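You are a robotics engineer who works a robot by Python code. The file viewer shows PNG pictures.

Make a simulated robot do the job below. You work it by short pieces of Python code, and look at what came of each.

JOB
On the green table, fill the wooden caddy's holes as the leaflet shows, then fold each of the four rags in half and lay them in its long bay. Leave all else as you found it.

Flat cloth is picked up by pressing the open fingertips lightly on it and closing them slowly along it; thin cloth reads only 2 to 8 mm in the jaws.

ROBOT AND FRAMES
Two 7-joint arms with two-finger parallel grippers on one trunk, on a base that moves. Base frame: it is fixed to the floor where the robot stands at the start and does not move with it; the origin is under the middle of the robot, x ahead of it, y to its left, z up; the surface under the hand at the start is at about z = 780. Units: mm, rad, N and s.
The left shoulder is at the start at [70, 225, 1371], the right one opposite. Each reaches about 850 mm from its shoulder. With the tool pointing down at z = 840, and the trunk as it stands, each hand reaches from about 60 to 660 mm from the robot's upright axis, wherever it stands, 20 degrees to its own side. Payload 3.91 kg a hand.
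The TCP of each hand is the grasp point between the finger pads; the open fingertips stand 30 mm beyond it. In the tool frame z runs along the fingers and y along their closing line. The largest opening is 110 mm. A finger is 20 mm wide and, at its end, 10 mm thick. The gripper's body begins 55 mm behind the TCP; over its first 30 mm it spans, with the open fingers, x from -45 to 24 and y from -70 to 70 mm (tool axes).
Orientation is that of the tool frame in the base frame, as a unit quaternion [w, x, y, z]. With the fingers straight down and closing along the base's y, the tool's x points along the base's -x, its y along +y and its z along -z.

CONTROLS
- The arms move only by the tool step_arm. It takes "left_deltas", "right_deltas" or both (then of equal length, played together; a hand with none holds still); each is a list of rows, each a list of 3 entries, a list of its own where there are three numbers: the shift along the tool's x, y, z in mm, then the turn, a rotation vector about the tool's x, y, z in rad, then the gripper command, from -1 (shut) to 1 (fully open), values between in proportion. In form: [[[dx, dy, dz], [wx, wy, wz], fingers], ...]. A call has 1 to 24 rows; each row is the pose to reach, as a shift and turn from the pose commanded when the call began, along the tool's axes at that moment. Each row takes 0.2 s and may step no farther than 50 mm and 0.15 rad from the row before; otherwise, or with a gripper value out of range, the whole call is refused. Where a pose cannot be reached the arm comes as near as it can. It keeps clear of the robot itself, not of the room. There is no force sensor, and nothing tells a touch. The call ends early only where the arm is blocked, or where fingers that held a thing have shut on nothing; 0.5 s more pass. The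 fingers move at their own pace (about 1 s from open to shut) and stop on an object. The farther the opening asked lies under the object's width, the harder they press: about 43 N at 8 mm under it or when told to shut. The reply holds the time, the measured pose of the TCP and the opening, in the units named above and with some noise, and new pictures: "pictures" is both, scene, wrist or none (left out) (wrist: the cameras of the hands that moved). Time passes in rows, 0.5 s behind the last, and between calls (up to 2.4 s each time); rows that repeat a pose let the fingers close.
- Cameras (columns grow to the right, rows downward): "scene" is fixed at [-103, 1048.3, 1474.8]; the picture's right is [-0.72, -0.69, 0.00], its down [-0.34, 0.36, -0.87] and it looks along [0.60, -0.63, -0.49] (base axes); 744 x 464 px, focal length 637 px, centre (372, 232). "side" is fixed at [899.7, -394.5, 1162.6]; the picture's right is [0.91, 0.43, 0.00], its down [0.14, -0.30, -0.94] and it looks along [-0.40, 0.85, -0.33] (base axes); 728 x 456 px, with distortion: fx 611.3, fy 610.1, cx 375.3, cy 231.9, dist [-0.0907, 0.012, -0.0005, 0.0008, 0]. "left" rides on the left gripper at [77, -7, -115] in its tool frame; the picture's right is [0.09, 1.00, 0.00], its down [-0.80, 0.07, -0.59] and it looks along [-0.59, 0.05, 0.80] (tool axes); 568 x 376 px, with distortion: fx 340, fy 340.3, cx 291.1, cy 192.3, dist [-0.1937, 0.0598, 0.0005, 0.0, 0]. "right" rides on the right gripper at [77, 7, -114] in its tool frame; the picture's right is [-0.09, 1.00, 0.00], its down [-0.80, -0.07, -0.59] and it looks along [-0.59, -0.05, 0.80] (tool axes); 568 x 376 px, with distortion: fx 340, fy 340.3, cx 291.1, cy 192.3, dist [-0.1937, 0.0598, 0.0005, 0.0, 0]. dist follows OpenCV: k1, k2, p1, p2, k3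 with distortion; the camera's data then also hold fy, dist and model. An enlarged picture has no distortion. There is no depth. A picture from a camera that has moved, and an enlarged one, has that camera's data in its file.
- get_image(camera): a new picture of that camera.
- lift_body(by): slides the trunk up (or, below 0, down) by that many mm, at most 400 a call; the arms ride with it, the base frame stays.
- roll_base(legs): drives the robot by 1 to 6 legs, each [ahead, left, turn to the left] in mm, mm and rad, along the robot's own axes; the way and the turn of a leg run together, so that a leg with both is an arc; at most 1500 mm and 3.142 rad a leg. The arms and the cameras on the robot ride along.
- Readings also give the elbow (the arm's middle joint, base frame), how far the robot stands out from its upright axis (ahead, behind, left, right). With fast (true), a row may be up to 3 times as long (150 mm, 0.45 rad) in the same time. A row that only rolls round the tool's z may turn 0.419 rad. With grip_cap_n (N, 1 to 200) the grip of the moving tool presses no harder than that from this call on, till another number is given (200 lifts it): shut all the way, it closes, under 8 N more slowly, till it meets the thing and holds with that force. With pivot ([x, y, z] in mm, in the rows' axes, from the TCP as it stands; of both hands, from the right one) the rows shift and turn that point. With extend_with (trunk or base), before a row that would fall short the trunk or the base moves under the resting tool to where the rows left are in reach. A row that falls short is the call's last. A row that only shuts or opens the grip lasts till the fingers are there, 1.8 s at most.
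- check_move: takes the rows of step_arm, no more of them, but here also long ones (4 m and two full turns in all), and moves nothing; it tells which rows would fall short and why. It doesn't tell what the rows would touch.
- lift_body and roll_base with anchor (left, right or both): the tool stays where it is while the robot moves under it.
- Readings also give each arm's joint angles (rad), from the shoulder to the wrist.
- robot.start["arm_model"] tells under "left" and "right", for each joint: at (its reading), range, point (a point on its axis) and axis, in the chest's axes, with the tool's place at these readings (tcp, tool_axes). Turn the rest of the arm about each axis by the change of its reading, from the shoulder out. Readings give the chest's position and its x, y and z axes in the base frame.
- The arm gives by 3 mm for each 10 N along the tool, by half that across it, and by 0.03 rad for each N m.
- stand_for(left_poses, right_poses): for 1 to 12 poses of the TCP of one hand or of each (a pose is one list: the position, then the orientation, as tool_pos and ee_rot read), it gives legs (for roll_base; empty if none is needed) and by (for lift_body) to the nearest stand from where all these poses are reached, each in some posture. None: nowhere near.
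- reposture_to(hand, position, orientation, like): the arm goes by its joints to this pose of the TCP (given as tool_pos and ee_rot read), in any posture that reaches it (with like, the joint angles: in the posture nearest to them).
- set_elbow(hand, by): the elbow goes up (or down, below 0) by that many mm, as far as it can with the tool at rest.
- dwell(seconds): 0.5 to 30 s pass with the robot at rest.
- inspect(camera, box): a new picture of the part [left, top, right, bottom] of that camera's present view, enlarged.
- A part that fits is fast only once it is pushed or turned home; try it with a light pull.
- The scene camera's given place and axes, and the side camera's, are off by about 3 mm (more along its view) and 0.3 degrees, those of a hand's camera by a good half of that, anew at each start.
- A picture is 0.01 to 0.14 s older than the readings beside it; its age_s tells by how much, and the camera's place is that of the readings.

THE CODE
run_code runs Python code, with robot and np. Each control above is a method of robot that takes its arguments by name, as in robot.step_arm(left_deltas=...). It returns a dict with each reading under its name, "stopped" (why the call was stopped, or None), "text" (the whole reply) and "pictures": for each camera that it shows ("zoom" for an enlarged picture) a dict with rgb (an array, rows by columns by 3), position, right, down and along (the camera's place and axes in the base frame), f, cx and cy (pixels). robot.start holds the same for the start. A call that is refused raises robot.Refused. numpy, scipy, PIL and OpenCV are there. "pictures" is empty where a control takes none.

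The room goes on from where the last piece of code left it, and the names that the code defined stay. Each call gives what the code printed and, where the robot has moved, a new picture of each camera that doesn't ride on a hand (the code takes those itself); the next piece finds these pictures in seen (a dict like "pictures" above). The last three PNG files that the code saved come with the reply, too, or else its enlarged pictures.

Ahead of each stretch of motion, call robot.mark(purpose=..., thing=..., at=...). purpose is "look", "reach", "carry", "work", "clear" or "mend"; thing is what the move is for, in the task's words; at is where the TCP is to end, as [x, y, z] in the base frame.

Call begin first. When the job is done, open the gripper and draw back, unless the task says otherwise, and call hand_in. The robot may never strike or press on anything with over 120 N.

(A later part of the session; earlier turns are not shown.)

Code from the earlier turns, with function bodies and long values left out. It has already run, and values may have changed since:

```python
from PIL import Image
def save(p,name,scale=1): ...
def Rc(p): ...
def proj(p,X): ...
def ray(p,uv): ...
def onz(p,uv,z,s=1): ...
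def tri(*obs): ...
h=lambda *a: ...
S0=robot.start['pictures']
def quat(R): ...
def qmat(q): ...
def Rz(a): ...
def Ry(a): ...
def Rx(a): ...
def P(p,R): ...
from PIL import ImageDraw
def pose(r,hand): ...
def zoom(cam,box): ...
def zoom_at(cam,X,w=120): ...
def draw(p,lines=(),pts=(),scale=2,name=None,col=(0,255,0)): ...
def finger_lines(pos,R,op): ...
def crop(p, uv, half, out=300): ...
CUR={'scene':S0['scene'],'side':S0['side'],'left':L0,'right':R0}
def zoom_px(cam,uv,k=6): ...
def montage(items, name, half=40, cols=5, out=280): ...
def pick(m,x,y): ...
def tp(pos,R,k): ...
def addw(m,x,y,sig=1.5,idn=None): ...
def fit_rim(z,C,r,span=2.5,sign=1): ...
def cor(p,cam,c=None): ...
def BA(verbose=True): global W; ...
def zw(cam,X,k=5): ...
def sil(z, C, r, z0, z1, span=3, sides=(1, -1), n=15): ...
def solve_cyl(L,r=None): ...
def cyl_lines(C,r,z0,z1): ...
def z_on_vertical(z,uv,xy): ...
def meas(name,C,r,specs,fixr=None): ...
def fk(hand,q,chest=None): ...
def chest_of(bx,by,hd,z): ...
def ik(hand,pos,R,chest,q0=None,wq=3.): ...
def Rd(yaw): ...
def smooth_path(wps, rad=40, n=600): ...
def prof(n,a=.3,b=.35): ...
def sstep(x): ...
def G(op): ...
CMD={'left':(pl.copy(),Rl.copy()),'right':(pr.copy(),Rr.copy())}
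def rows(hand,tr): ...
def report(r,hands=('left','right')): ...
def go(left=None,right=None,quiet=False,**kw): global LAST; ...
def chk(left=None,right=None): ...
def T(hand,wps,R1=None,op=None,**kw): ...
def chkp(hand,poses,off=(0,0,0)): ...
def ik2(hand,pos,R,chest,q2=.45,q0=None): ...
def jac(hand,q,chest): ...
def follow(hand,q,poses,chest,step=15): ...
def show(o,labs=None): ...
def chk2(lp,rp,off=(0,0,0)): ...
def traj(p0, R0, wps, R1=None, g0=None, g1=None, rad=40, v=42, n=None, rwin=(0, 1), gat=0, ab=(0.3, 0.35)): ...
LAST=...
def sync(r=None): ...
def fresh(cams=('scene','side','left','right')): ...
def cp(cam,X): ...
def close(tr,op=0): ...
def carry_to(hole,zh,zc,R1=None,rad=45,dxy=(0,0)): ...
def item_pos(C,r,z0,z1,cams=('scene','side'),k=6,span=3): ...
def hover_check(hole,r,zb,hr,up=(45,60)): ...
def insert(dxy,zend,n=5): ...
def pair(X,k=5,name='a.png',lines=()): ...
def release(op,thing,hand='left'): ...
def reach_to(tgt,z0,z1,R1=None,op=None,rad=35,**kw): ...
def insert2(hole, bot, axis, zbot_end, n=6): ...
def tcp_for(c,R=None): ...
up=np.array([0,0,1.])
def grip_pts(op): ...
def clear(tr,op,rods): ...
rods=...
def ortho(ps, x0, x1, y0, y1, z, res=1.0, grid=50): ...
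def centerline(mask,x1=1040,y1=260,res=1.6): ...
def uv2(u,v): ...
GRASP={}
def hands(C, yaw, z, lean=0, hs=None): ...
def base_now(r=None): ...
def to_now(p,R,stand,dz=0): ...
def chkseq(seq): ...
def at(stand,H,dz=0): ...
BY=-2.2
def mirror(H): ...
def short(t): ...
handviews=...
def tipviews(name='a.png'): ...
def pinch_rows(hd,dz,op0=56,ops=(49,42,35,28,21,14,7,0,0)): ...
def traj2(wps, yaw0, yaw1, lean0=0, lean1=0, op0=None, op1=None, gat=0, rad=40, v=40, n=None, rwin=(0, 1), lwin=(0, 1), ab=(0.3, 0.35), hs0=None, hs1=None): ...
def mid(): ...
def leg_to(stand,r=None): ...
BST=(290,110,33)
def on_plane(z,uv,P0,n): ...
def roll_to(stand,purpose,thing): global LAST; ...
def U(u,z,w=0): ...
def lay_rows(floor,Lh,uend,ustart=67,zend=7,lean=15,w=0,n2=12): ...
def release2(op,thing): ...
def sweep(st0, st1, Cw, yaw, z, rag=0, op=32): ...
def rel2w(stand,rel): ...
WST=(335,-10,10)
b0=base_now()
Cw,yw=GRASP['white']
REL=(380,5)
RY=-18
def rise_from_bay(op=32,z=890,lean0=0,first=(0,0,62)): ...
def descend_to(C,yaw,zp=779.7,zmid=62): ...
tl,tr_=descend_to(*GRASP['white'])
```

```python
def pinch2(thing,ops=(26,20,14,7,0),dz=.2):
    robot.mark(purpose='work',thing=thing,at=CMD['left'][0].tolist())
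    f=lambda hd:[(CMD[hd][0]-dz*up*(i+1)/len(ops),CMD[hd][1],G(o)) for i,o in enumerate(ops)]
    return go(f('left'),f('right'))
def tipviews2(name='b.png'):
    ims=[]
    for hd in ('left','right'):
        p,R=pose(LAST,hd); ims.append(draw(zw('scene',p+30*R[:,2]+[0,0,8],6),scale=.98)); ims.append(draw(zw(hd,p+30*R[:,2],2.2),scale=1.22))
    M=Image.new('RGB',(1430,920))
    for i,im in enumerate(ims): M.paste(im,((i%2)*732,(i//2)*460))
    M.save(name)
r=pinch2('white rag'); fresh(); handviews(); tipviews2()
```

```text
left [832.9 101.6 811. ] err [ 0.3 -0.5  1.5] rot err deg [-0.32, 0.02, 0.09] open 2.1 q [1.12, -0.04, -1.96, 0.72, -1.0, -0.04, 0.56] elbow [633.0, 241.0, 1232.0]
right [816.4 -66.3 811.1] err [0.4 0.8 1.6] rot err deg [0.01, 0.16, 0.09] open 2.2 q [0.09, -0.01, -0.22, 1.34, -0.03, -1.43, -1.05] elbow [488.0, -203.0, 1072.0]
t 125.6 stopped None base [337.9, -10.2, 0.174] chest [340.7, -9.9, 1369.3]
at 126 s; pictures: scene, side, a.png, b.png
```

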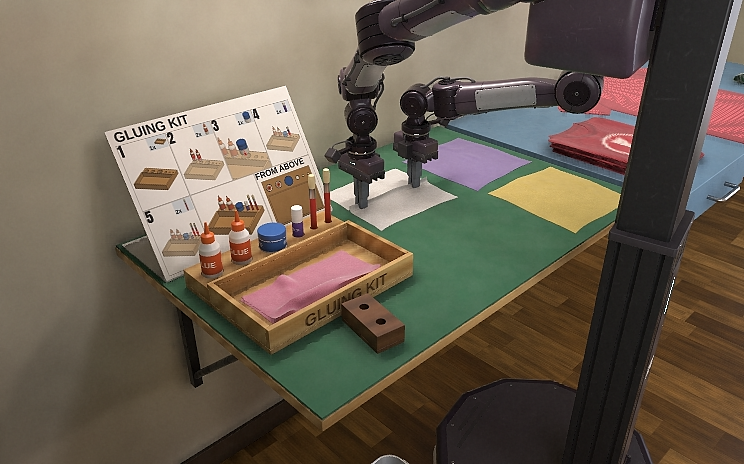

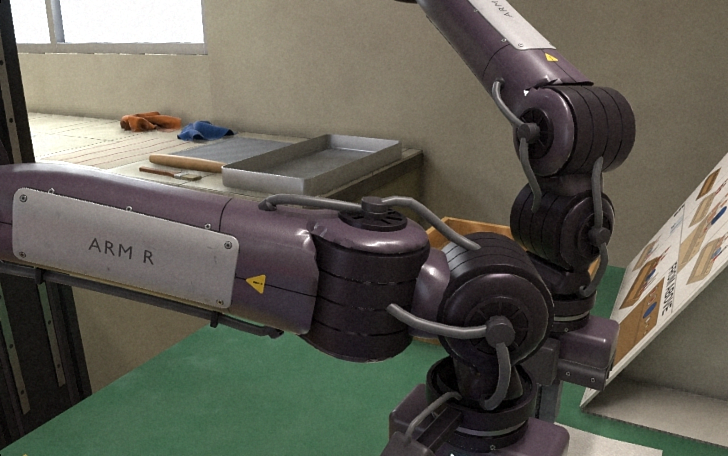

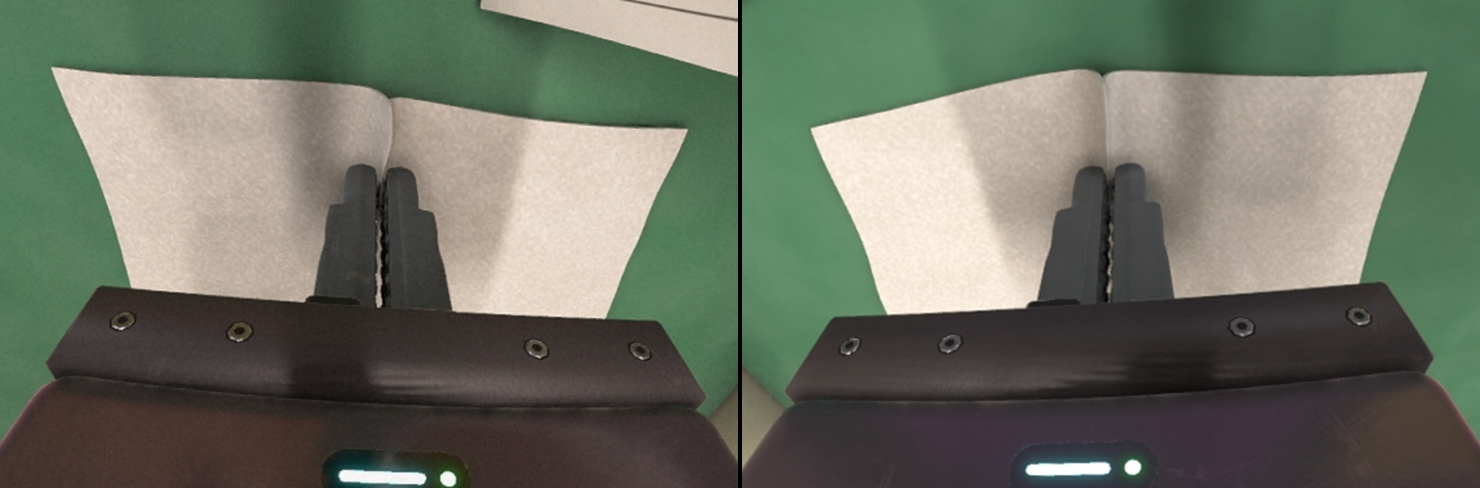

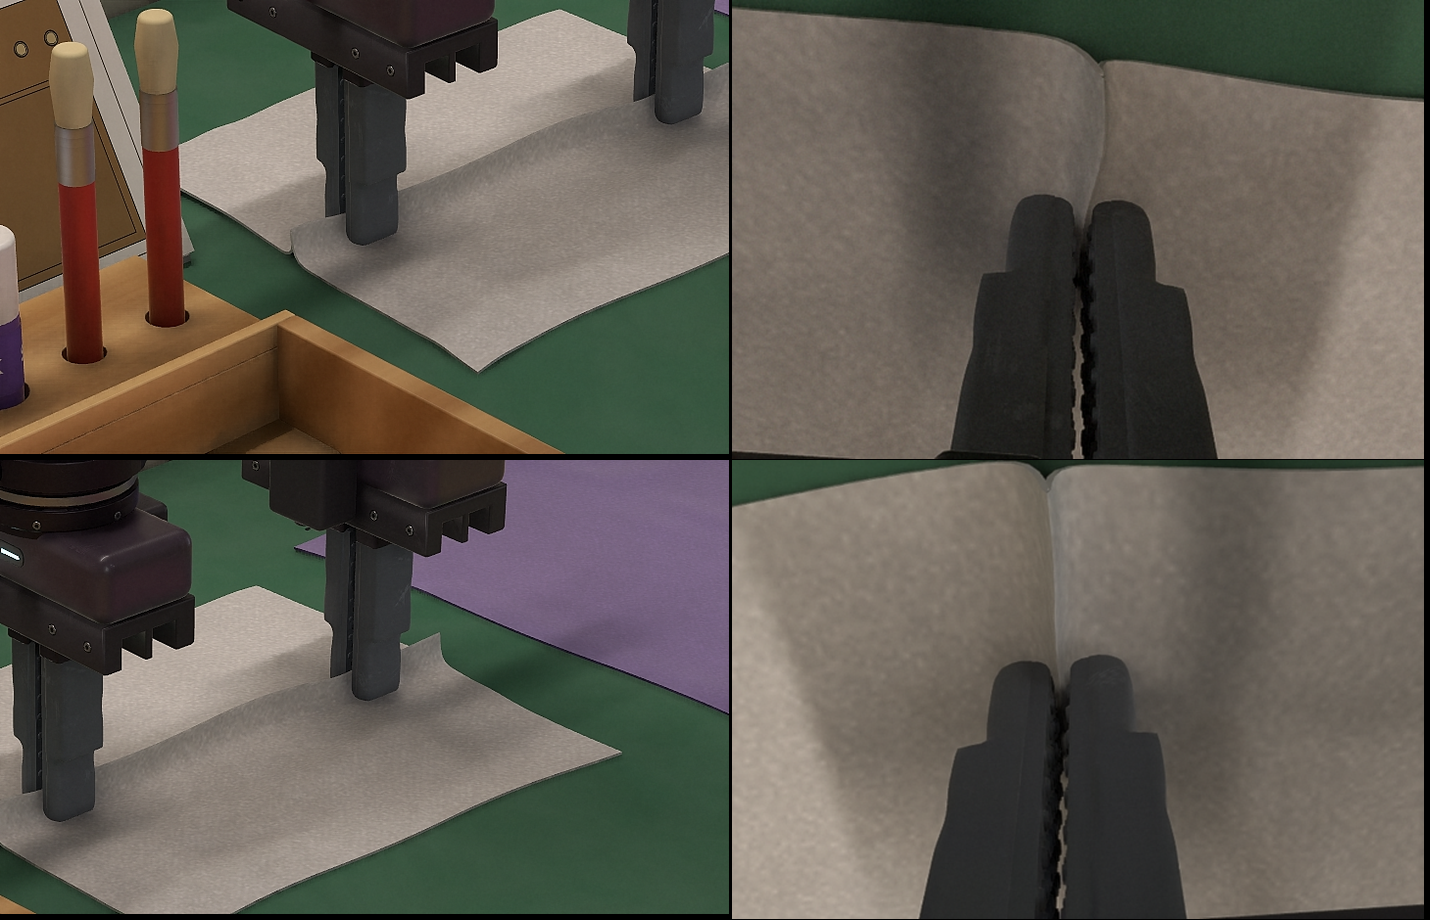

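```python
def lift_rag(z=964,first=(-15,0,115),hs1=86):
    m,y0=mid(); b=base_now()
    return traj2([m,m+first,np.r_[rel2w(b,REL),z]],y0,RY+b[2],rad=55,v=30,rwin=(.3,1),hs1=hs1)
tl,tr_=lift_rag(); print(clear(tl,3,rods))
if 'every row' in chk(tl,tr_)['text']:
    robot.mark(purpose='work',thing='white rag',at=tl[-1][0].tolist())
    r=go(tl,tr_); fresh(); handviews(); m,y0=mid(); pair(m-60*up,2.2,'b.png'); print(np.linalg.norm(pose(r,'left')[0]-pose(r,'right')[0]))
```

```text
{'b1': 78.3, 'b2': 42.6, 'stick': 121.4, 'jar': 171.7, 'B': 242.1, 'A': 306.9}
11 rows: every row is in reach
left [722.8 146.3 994. ] err [-0.5  0.6  0. ] rot err deg [-0.25, -0.06, -0.08] open 2.1 q [1.5, 0.5, -1.85, 1.84, -1.28, -0.15, 1.01] elbow [611.0, 397.0, 1343.0]
right [699.3 -23.3 994.8] err [0.  1.3 0.8] rot err deg [-0.09, -0.08, 0.17] open 2.2 q [-0.12, 0.08, -0.5, 2.1, 0.04, -1.95, -0.79] elbow [429.0, -238.0, 1070.0]
t 128.3 stopped None base [337.9, -10.2, 0.174] chest [341.0, -8.9, 1369.3]
171.22222402480352
at 129 s; pictures: scene, side, a.png, b.png
```

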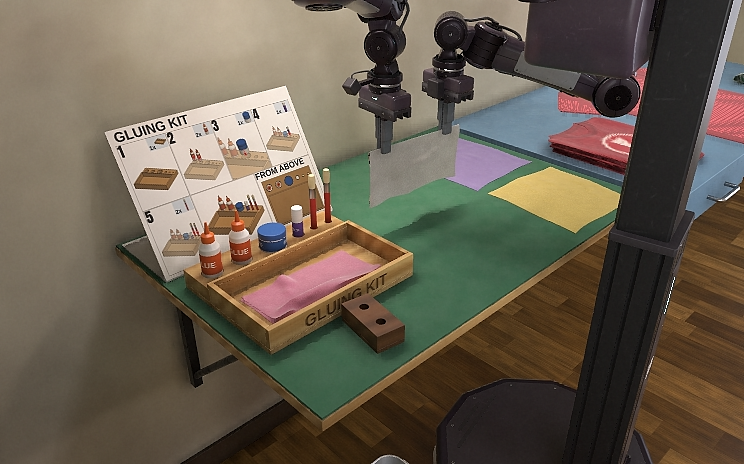

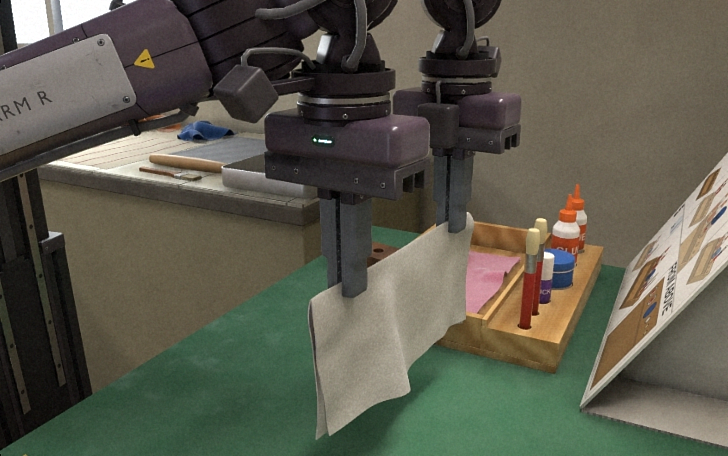

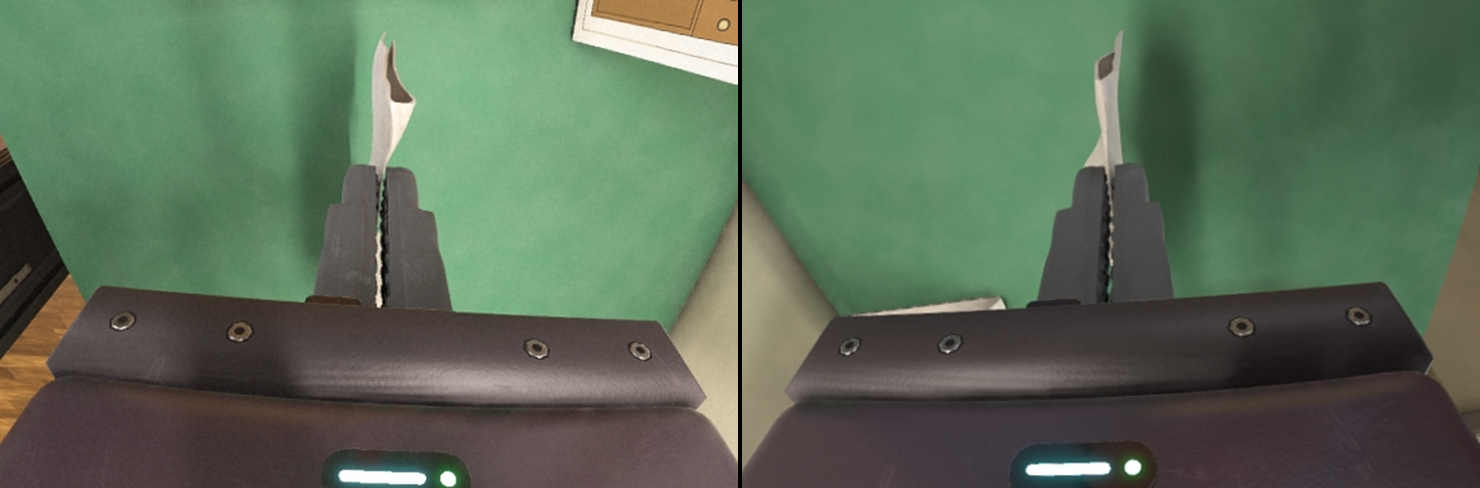

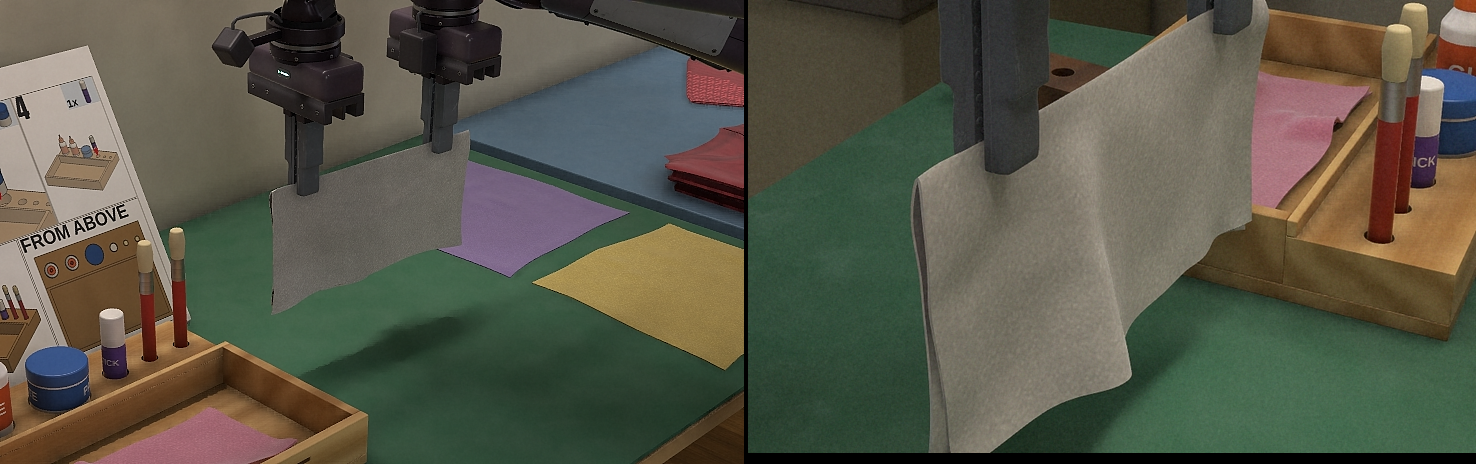

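```python
def hanglen():
    m,y0=mid(); z=zw('scene',m-60*up,2.2); return z,m,Rz(y0)[:,0]
z,m,nn=hanglen(); print([on_plane(z,uv,m,nn) for uv in ((274,313),(461,245),(370,272))])
r=roll_to(BST,'carry','white rag')
def sync_mid():
    # shift both commands by their common offset from the readings, keeping their relative pose
    e=np.mean([pose(LAST,hd)[0]-CMD[hd][0] for hd in CMD],axis=0)
    for hd in CMD: CMD[hd]=(CMD[hd][0]+e,CMD[hd][1])
sync_mid(); HS=86
tl,tr_=lay_rows(790,112,-46,ustart=69,zend=13,w=2)
print(len(tl),clear(tl,3,rods),clear(tr_,3,rods)); print(np.array([((a[0]+30*a[1][:,2])+(b[0]+30*b[1][:,2]))/2 for a,b in zip(tl,tr_)]).T); c=chk(tl,tr_)
fresh(); handviews()
```

```text
[array([728.4, 182. , 846.6]), array([693.3, -67.2, 846.9]), array([711.3,  60.3, 853.6])]
left [584.8 404.2 993.9] err [-2.  -0.4 -0.1] rot err deg [-0.14, -0.18, -0.23] open 2.1 q [1.5, 0.51, -1.85, 1.84, -1.28, -0.15, 1.01] elbow [385.0, 592.0, 1343.0]
right [628.4 238.6 994.5] err [-2.2  0.4  0.5] rot err deg [-0.05, -0.25, 0.02] open 2.2 q [-0.12, 0.08, -0.5, 2.1, 0.04, -1.95, -0.78] elbow [463.0, -65.0, 1070.0]
t 131.6 stopped None base [291.9, 111.5, 0.572] chest [291.8, 114.1, 1369.3]
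22 {'b1': 144.1, 'b2': 182.1, 'stick': 126.7, 'jar': 80.2, 'B': 30.0, 'A': 41.8} {'b1': 31.2, 'b2': 44.0, 'stick': 48.9, 'jar': 78.2, 'B': 104.3, 'A': 165.3}
[[610.6 621.9 638.9 658.9 679.5 700.  719.  728.1 729.  729.  726.1 714.3 701.1 688.8 676.9 665.1 653.5 642.2 631.1 621.6 615.7 614.1]
 [324.  331.4 342.4 355.4 368.7 382.  394.3 400.3 400.8 400.8 401.  401.4 401.9 402.4 402.9 403.3 403.8 404.2 404.6 405.  405.2 405.3]
 [963.9 963.2 962.1 960.8 959.4 958.  949.6 929.8 914.4 910.  904.1 895.  886.  875.6 864.9 854.1 843.  831.6 820.3 810.6 804.6 803. ]]
22 rows: every row is in reach
at 132 s; pictures: scene, side, a.png
```

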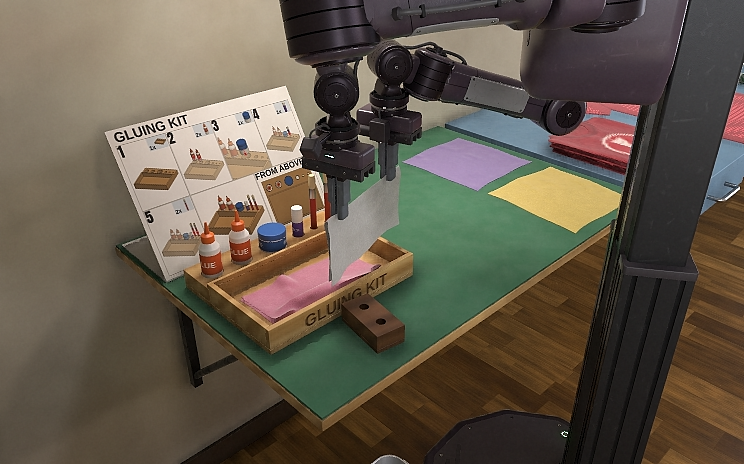

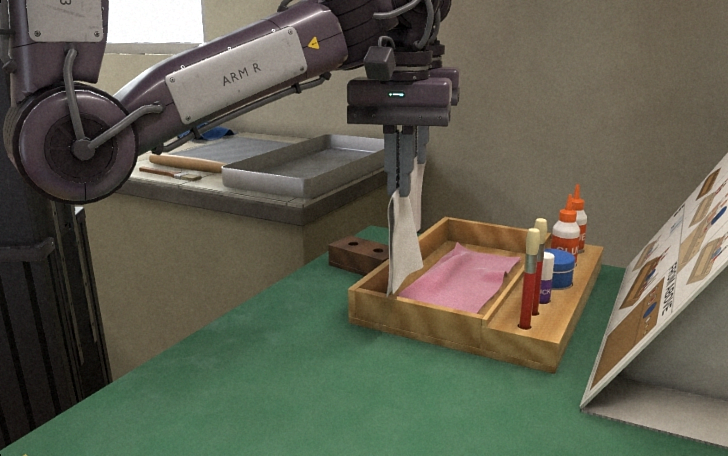

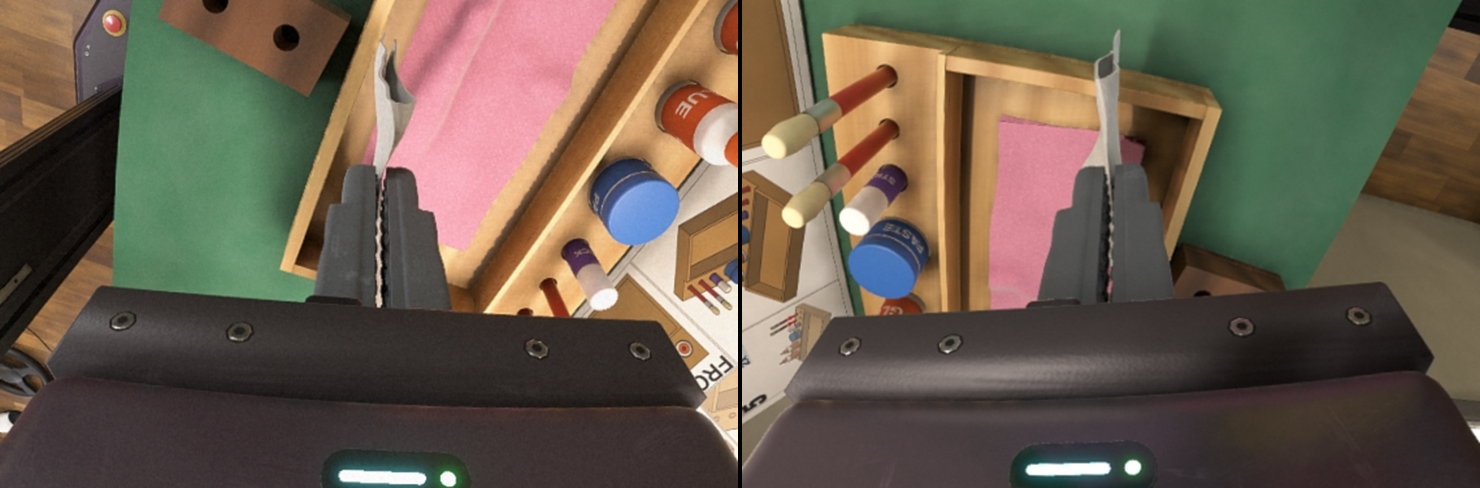

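```python
tl,tr_=lay_rows(790,114,-46,ustart=70,zend=13,w=2)
if 'every row' in chk(tl,tr_)['text']:
    robot.mark(purpose='carry',thing='white rag',at=tl[-1][0].tolist())
    r=go(tl,tr_); fresh(); handviews(); pair([660,400,810],3.2,'b.png')
```

```text
22 rows: every row is in reach
left [611.5 489.8 832. ] err [ 1.8 -1.7  0. ] rot err deg [-0.24, 0.13, -0.28] open 2.1 q [1.23, 0.59, -2.07, 1.48, -0.6, -0.28, 0.2] elbow [347.1, 596.0, 1274.0]
right [603.8 319.5 831.4] err [ 0.7 -0.1 -0.6] rot err deg [0.04, 0.13, 0.08] open 2.2 q [0.17, 0.14, -1.08, 1.48, 0.4, -1.45, -0.3] elbow [533.0, -31.0, 1076.0]
t 138.5 stopped None base [291.9, 111.5, 0.572] chest [292.5, 113.8, 1369.2]
at 139 s; pictures: scene, side, a.png, b.png
```

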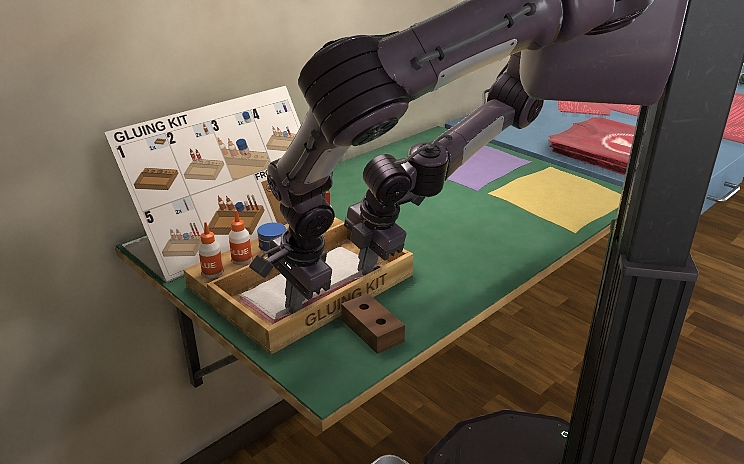

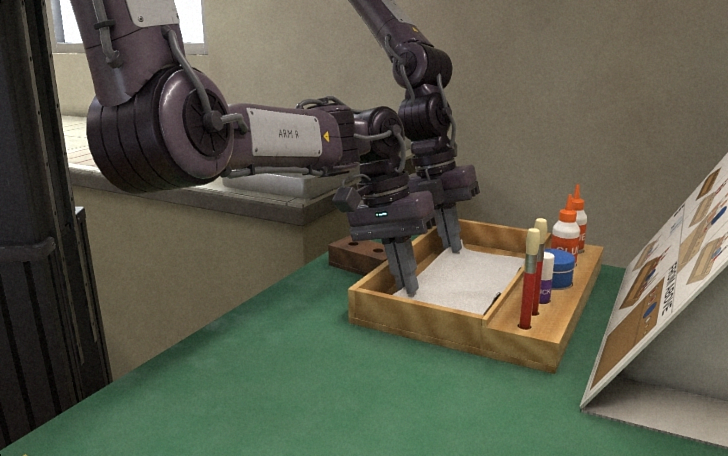

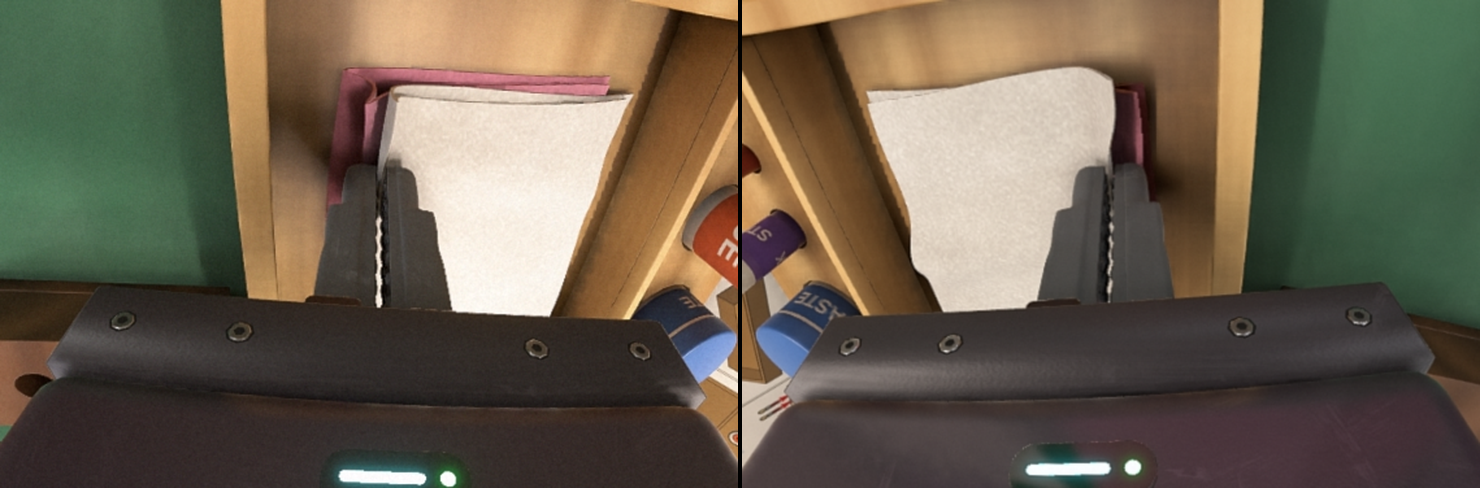

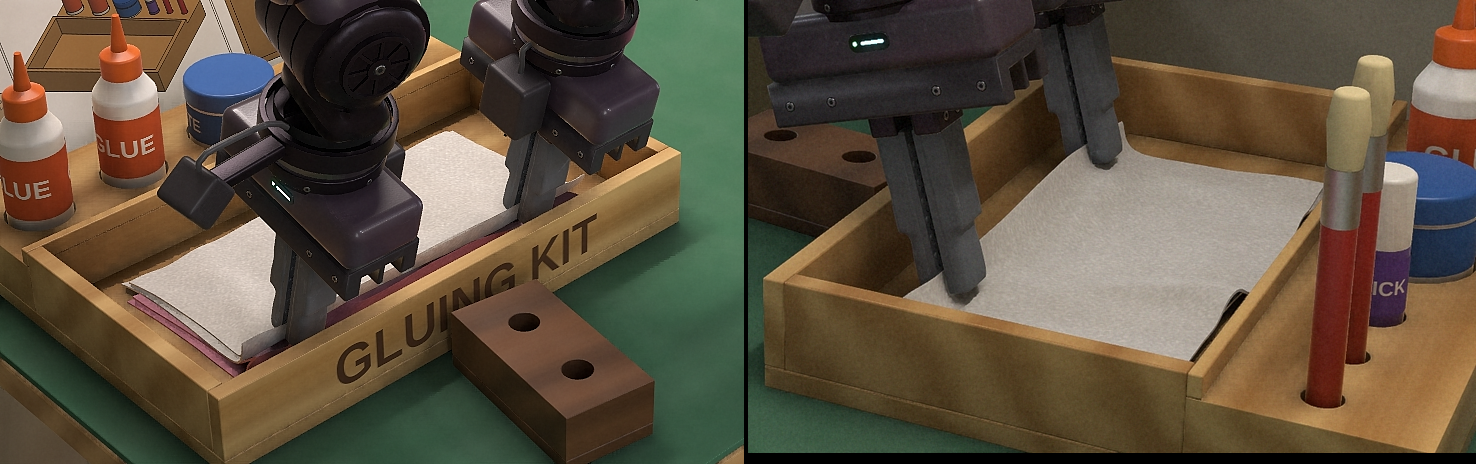

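```python
r=release2(17,'white rag')
PST=(325,-305,10); REL=(420,15); RY=-22; b0=base_now(); Cw,yw=GRASP['purple']
print('empty',sweep(b0,PST,rel2w(b0,REL),RY+b0[2],885)); print('loaded',sweep(PST,BST,rel2w(PST,REL),RY+PST[2],964,rag=117))
HS=85
seq=[hands(U(-46,0)[:2],BY,860),hands(rel2w(b0,REL),RY+b0[2],885),at(PST,hands(Cw,yw,830)),at(PST,hands(Cw,yw,779)),at(PST,hands(Cw,yw,900)),at(PST,hands(rel2w(PST,REL),RY+PST[2],964)),hands(U(67,0)[:2],BY,945),hands(U(67,0)[:2],BY,905),hands(U(-46,0)[:2],BY,808,15)]
print(short(chkseq(seq)))
fresh(); handviews(); 
im=Image.fromarray(S0['scene']['rgb']).resize((1488,928),Image.LANCZOS); d=ImageDraw.Draw(im); a=np.linspace(0,2*np.pi,60)
for z in (0,260): d.line([tuple(x) for x in 2*proj(S0['scene'],np.c_[PST[0]+262*np.cos(a),PST[1]+262*np.sin(a),np.full(60,z)])],fill=(0,255,0),width=2)
im.save('b.png'); save(zoom('scene',[540,60,744,260]),'c.png',1.5)
```

```text
left [611.1 490.2 831.2] err [ 1.4 -1.3 -0.8] rot err deg [0.06, -0.21, -0.16] open 17.1 q [1.23, 0.6, -2.07, 1.48, -0.59, -0.29, 0.2] elbow [346.0, 596.0, 1274.0]
right [603.6 319.2 831.8] err [ 0.5 -0.4 -0.2] rot err deg [0.2, -0.21, 0.02] open 17.3 q [0.17, 0.15, -1.08, 1.49, 0.41, -1.45, -0.29] elbow [534.0, -32.0, 1076.0]
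t 139.5 stopped None base [291.9, 111.5, 0.572] chest [292.5, 113.9, 1369.2]
empty ({'b1': 38, 'b2': 32, 'stick': 79, 'jar': 90, 'B': 91, 'A': 117, 'leaflet': 158, 'bucket': 65, 'basex': 333}, array([ 736. , -217.3]), np.float64(-12.0))
loaded ({'b1': 72, 'b2': 59, 'stick': 83, 'jar': 90, 'B': 129, 'A': 159, 'leaflet': 139, 'bucket': 67, 'basex': 332}, array([634.1, 351.3]), 11)
every row is in reach
at 140 s; pictures: scene, side, a.png, b.png, c.png
```

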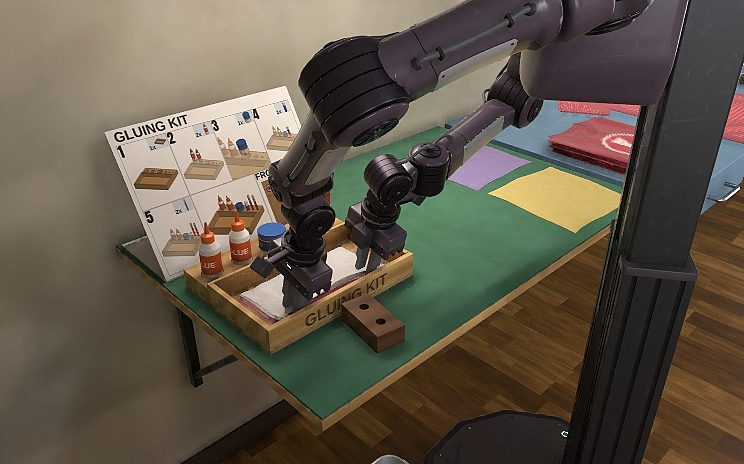

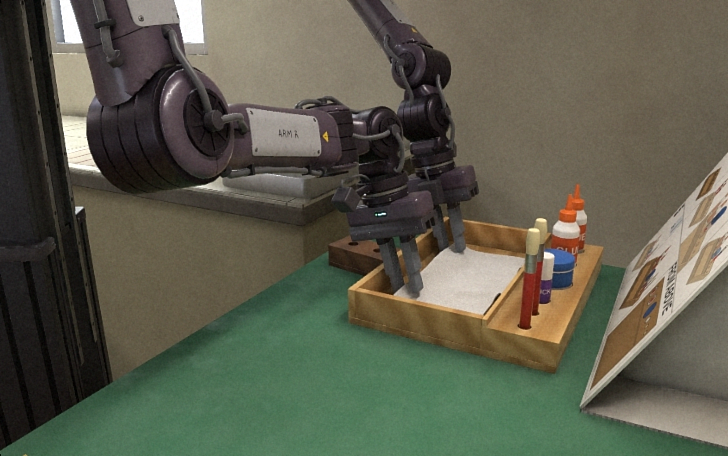

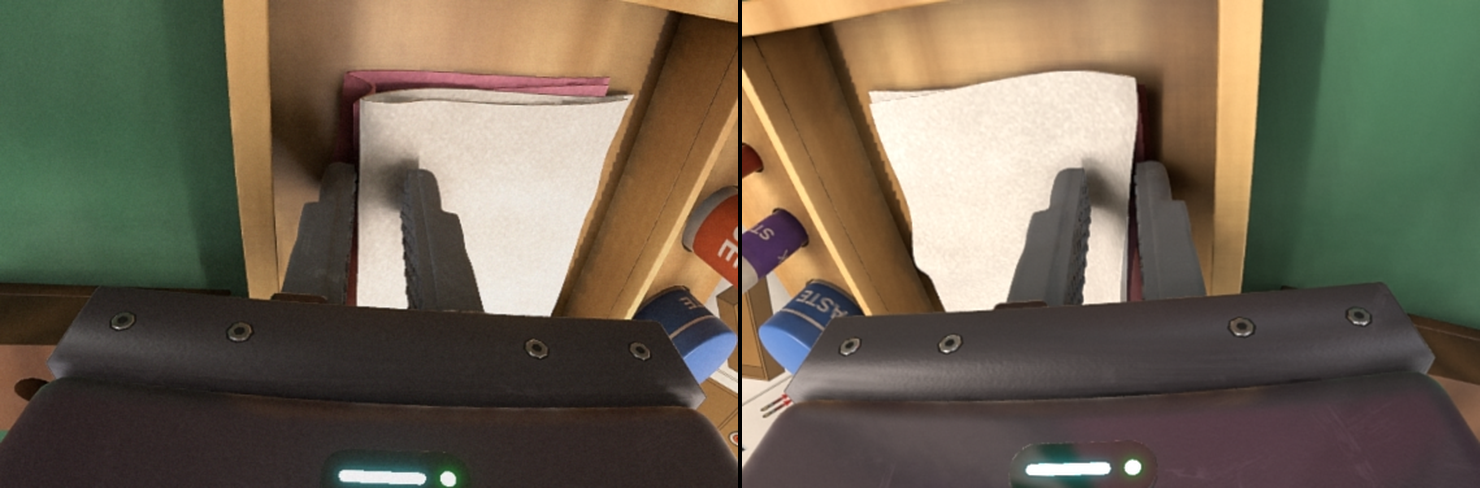

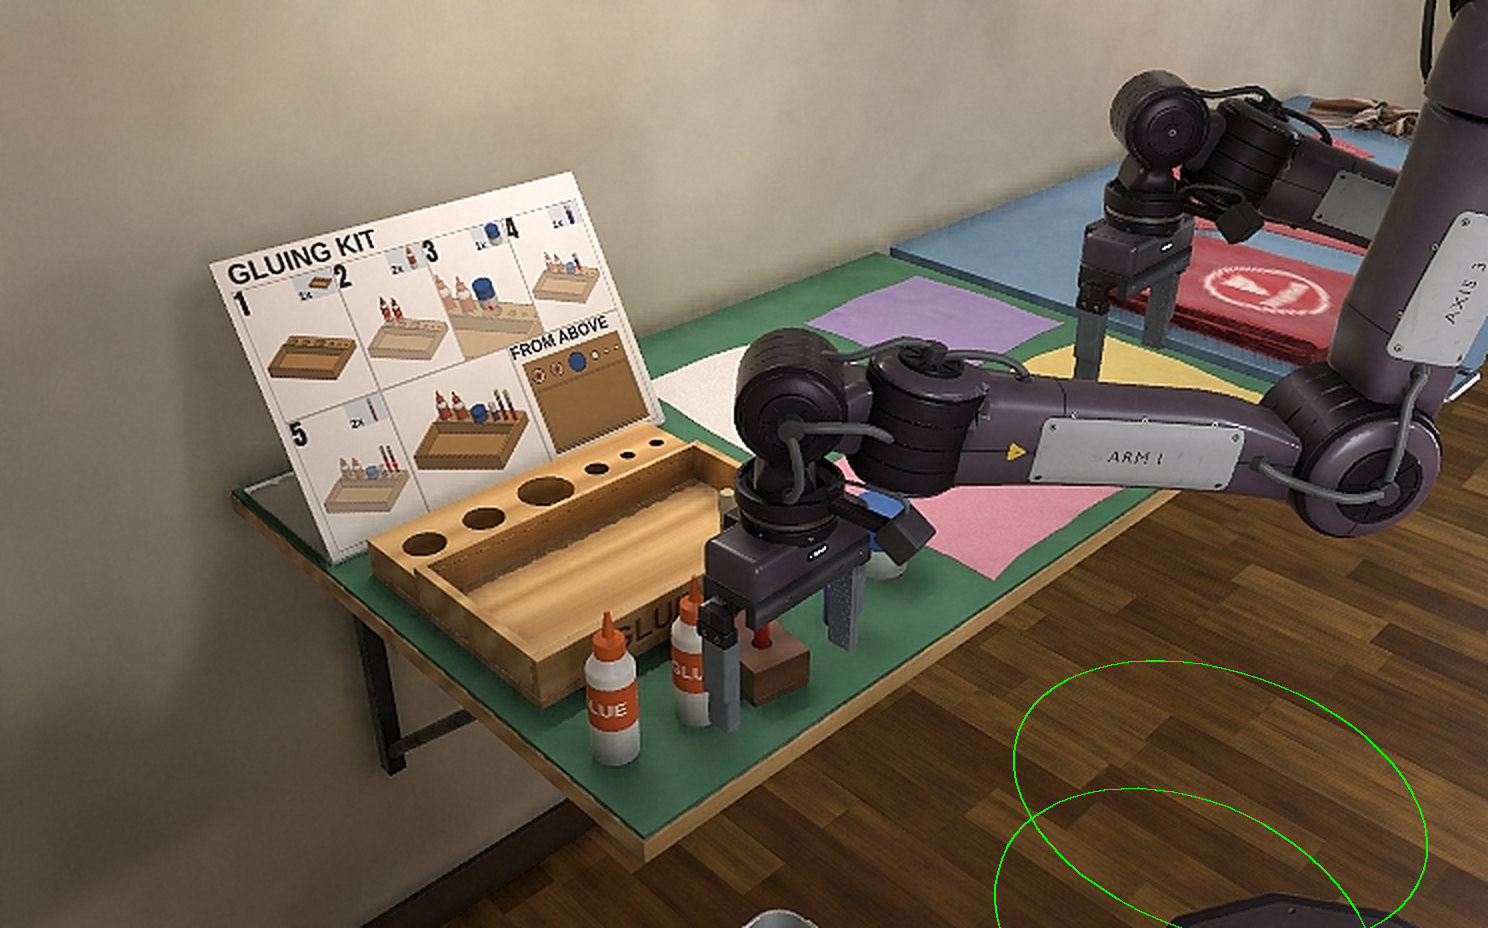

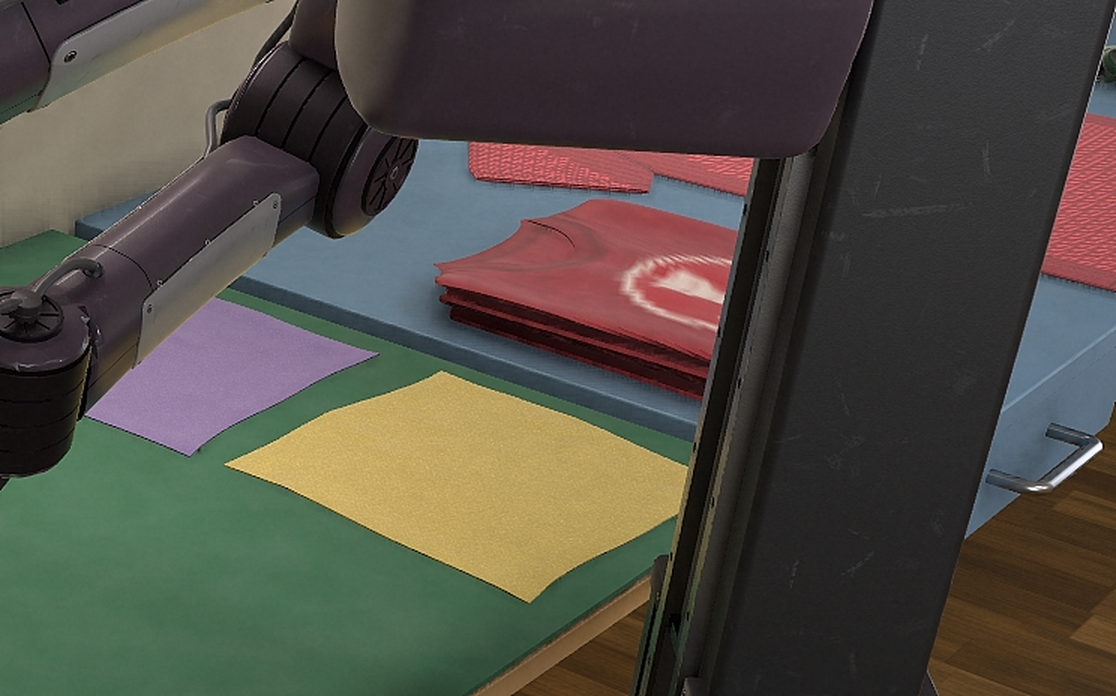

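```python
zb=cor(zoom('scene',[540,60,744,260]),'scene')
for z in (780,795,810): print(z,[onz(zb,uv,z,1.5) for uv in ((1003,402),(1116,318),(75,218),(690,425))], 'handle',onz(zb,(1040,488),z-60,1.5))
zs_=cor(zoom('side',[0,150,200,456]),'side'); zc_=cor(zoom('scene',[560,190,744,330]),'scene')
M=Image.new('RGB',(1480,470)); M.paste(Image.fromarray(zs_['rgb']),(0,0)); M.paste(Image.fromarray(zc_['rgb']),(734,0)); M.save('a.png')
```

```text
780 [array([ 304. , -650.1,  780. ]), array([ 296.2, -882. ,  780. ]), array([1046.5, -483.2,  780. ]), array([ 454.1, -450.4,  780. ])] handle [ 264.3 -656.3  720. ]
795 [array([ 295.1, -613.3,  795. ]), array([ 287.5, -840.2,  795. ]), array([1021.6, -450. ,  795. ]), array([ 442. , -417.9,  795. ])] handle [ 257.  -622.4  735. ]
810 [array([ 286.3, -576.5,  810. ]), array([ 278.8, -798.4,  810. ]), array([ 996.6, -416.9,  810. ]), array([ 429.9, -385.5,  810. ])] handle [ 249.6 -588.4  750. ]
at 140 s; pictures: a.png
```

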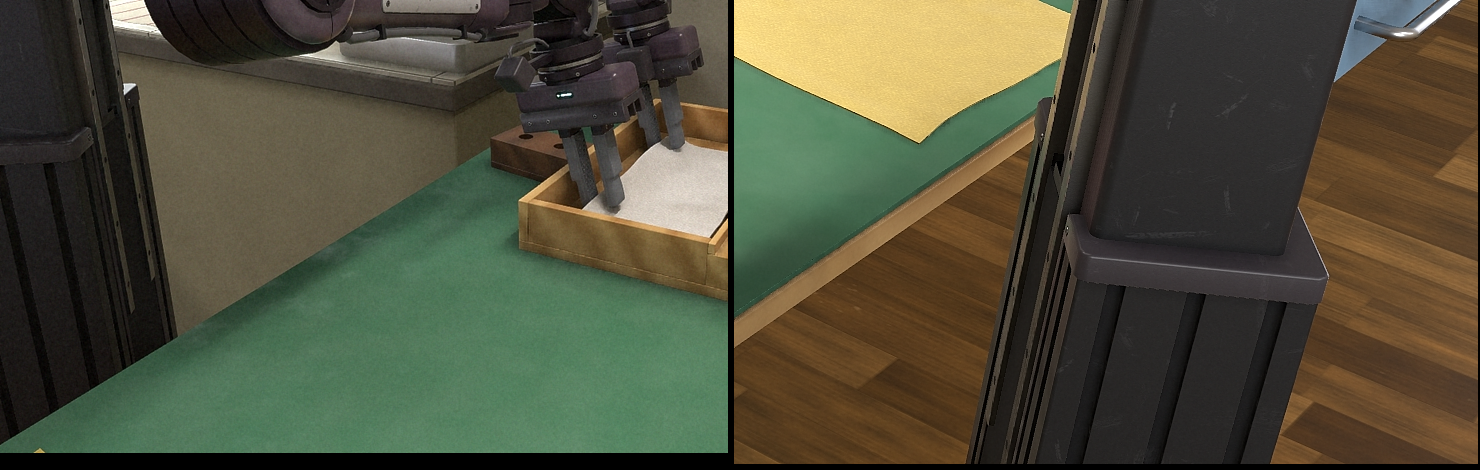

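```python
for a,b in (((134,85),(346,255)),((88,127),(309,100))):
    X,e=tri((zs_,np.array(a,float)),(zc_,np.array(b,float))); print(Rz(-b0[2])@(X-[b0[0],b0[1],0]),e)
PST=(320,-250,3); REL=(415,5); RY=-18
for c in ((-60,-100),(-60,100)): print(rel2w(PST,c))
print('empty',sweep(b0,PST,rel2w(b0,REL),RY+b0[2],885)); print('loaded',sweep(PST,BST,rel2w(PST,REL),RY+PST[2],964,rag=117))
seq=[hands(U(-46,0)[:2],BY,860),hands(rel2w(b0,REL),RY+b0[2],885),at(PST,hands(Cw,yw,830)),at(PST,hands(Cw,yw,779)),at(PST,hands(Cw,yw,900)),at(PST,hands(rel2w(PST,REL),RY+PST[2],964)),hands(U(67,0)[:2],BY,945),hands(U(67,0)[:2],BY,905),hands(U(-46,0)[:2],BY,808,15)]
print(short(chkseq(seq)))
```

```text
[-60.3  79.3 917.8] [1.7, 1.7]
[-55.  -58.1 926.4] [2.5, 2.5]
[ 265.3 -353. ]
[ 254.8 -153.3]
empty ({'b1': 36, 'b2': 31, 'stick': 79, 'jar': 93, 'B': 97, 'A': 127, 'leaflet': 153, 'bucket': 65, 'basex': 332}, array([ 734.2, -223.3]), np.float64(-15.0))
loaded ({'b1': 69, 'b2': 56, 'stick': 82, 'jar': 92, 'B': 136, 'A': 169, 'leaflet': 134, 'bucket': 67, 'basex': 331}, array([635.3, 340.2]), 15)
every row is in reach
at 140 s; pictures: scene, side
```

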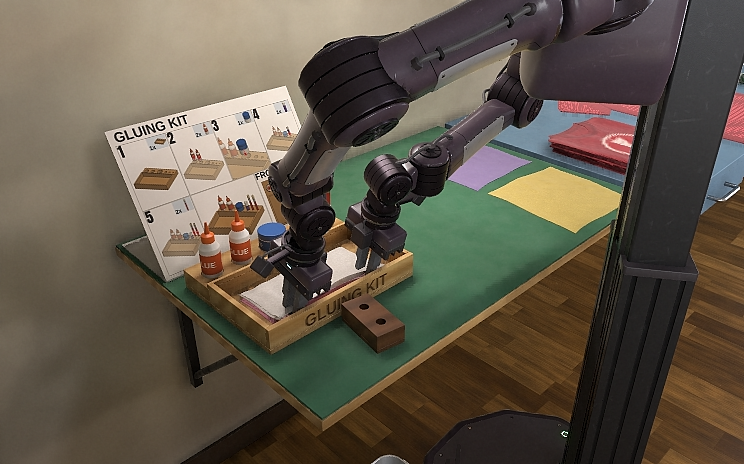

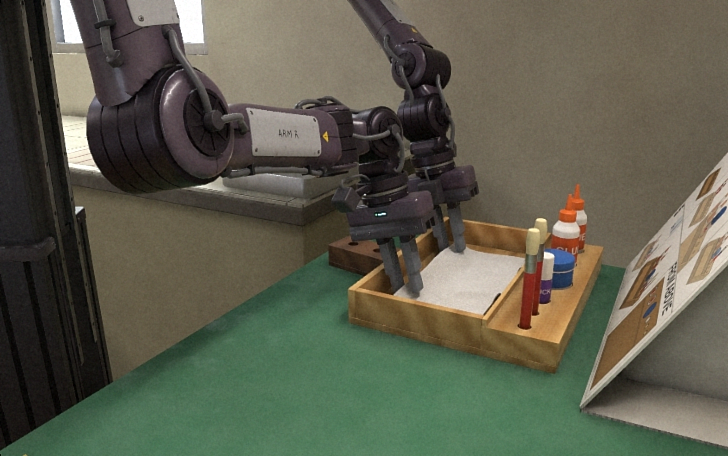

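```python
tl,tr_=rise_from_bay(z=890,lean0=15,first=(-2,0,60)); print(clear(tl,32,rods),clear(tr_,32,rods))
if 'every row' in chk(tl,tr_)['text']:
    robot.mark(purpose='clear',thing='white rag',at=tl[-1][0].tolist())
    r=go(tl,tr_)
    r=roll_to(PST,'reach','purple rag'); fresh(); pair([660,400,800],3.4,'b.png')
    o=[ortho([cor(CUR[c],c)],650,980,-450,-110,781.5,2.0)[0] for c in ('left','right')]; Image.fromarray(np.hstack(o)).save('c.png')
```

```text
{'b1': 135.1, 'b2': 164.8, 'stick': 138.2, 'jar': 122.0, 'B': 98.9, 'A': 110.5} {'b1': 63.5, 'b2': 55.4, 'stick': 109.9, 'jar': 121.2, 'B': 148.3, 'A': 199.0}
7 rows: every row is in reach
left [617.6 421.  920.3] err [ 1.1 -1.5  0.3] rot err deg [-0.16, -0.02, -0.23] open 32.2 q [1.35, 0.41, -1.89, 1.55, -1.15, -0.19, 0.82] elbow [403.0, 572.0, 1302.0]
right [660.4 257.8 920.1] err [ 0.6 -0.4  0.1] rot err deg [0.16, 0.02, -0.07] open 32.2 q [-0.07, 0.06, -0.48, 1.83, 0.13, -1.74, -0.9] elbow [472.0, -50.0, 1069.0]
t 141.4 stopped None base [291.9, 111.5, 0.572] chest [292.9, 113.4, 1369.1]
left [ 755.3 -143.5  919. ] err [ 1.7  1.  -1. ] rot err deg [-0.16, 0.02, -0.28] open 32.2 q [1.35, 0.41, -1.9, 1.55, -1.15, -0.19, 0.81] elbow [641.0, 91.0, 1302.0]
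right [ 712.3 -307.1  920.3] err [1.7 1.9 0.3] rot err deg [0.0, 0.0, -0.12] open 32.2 q [-0.07, 0.06, -0.48, 1.83, 0.13, -1.74, -0.9] elbow [396.0, -485.0, 1069.0]
t 143.9 stopped None base [318.1, -255.8, 0.058] chest [321.2, -251.8, 1369.1]
at 144 s; pictures: scene, side, b.png, c.png
```

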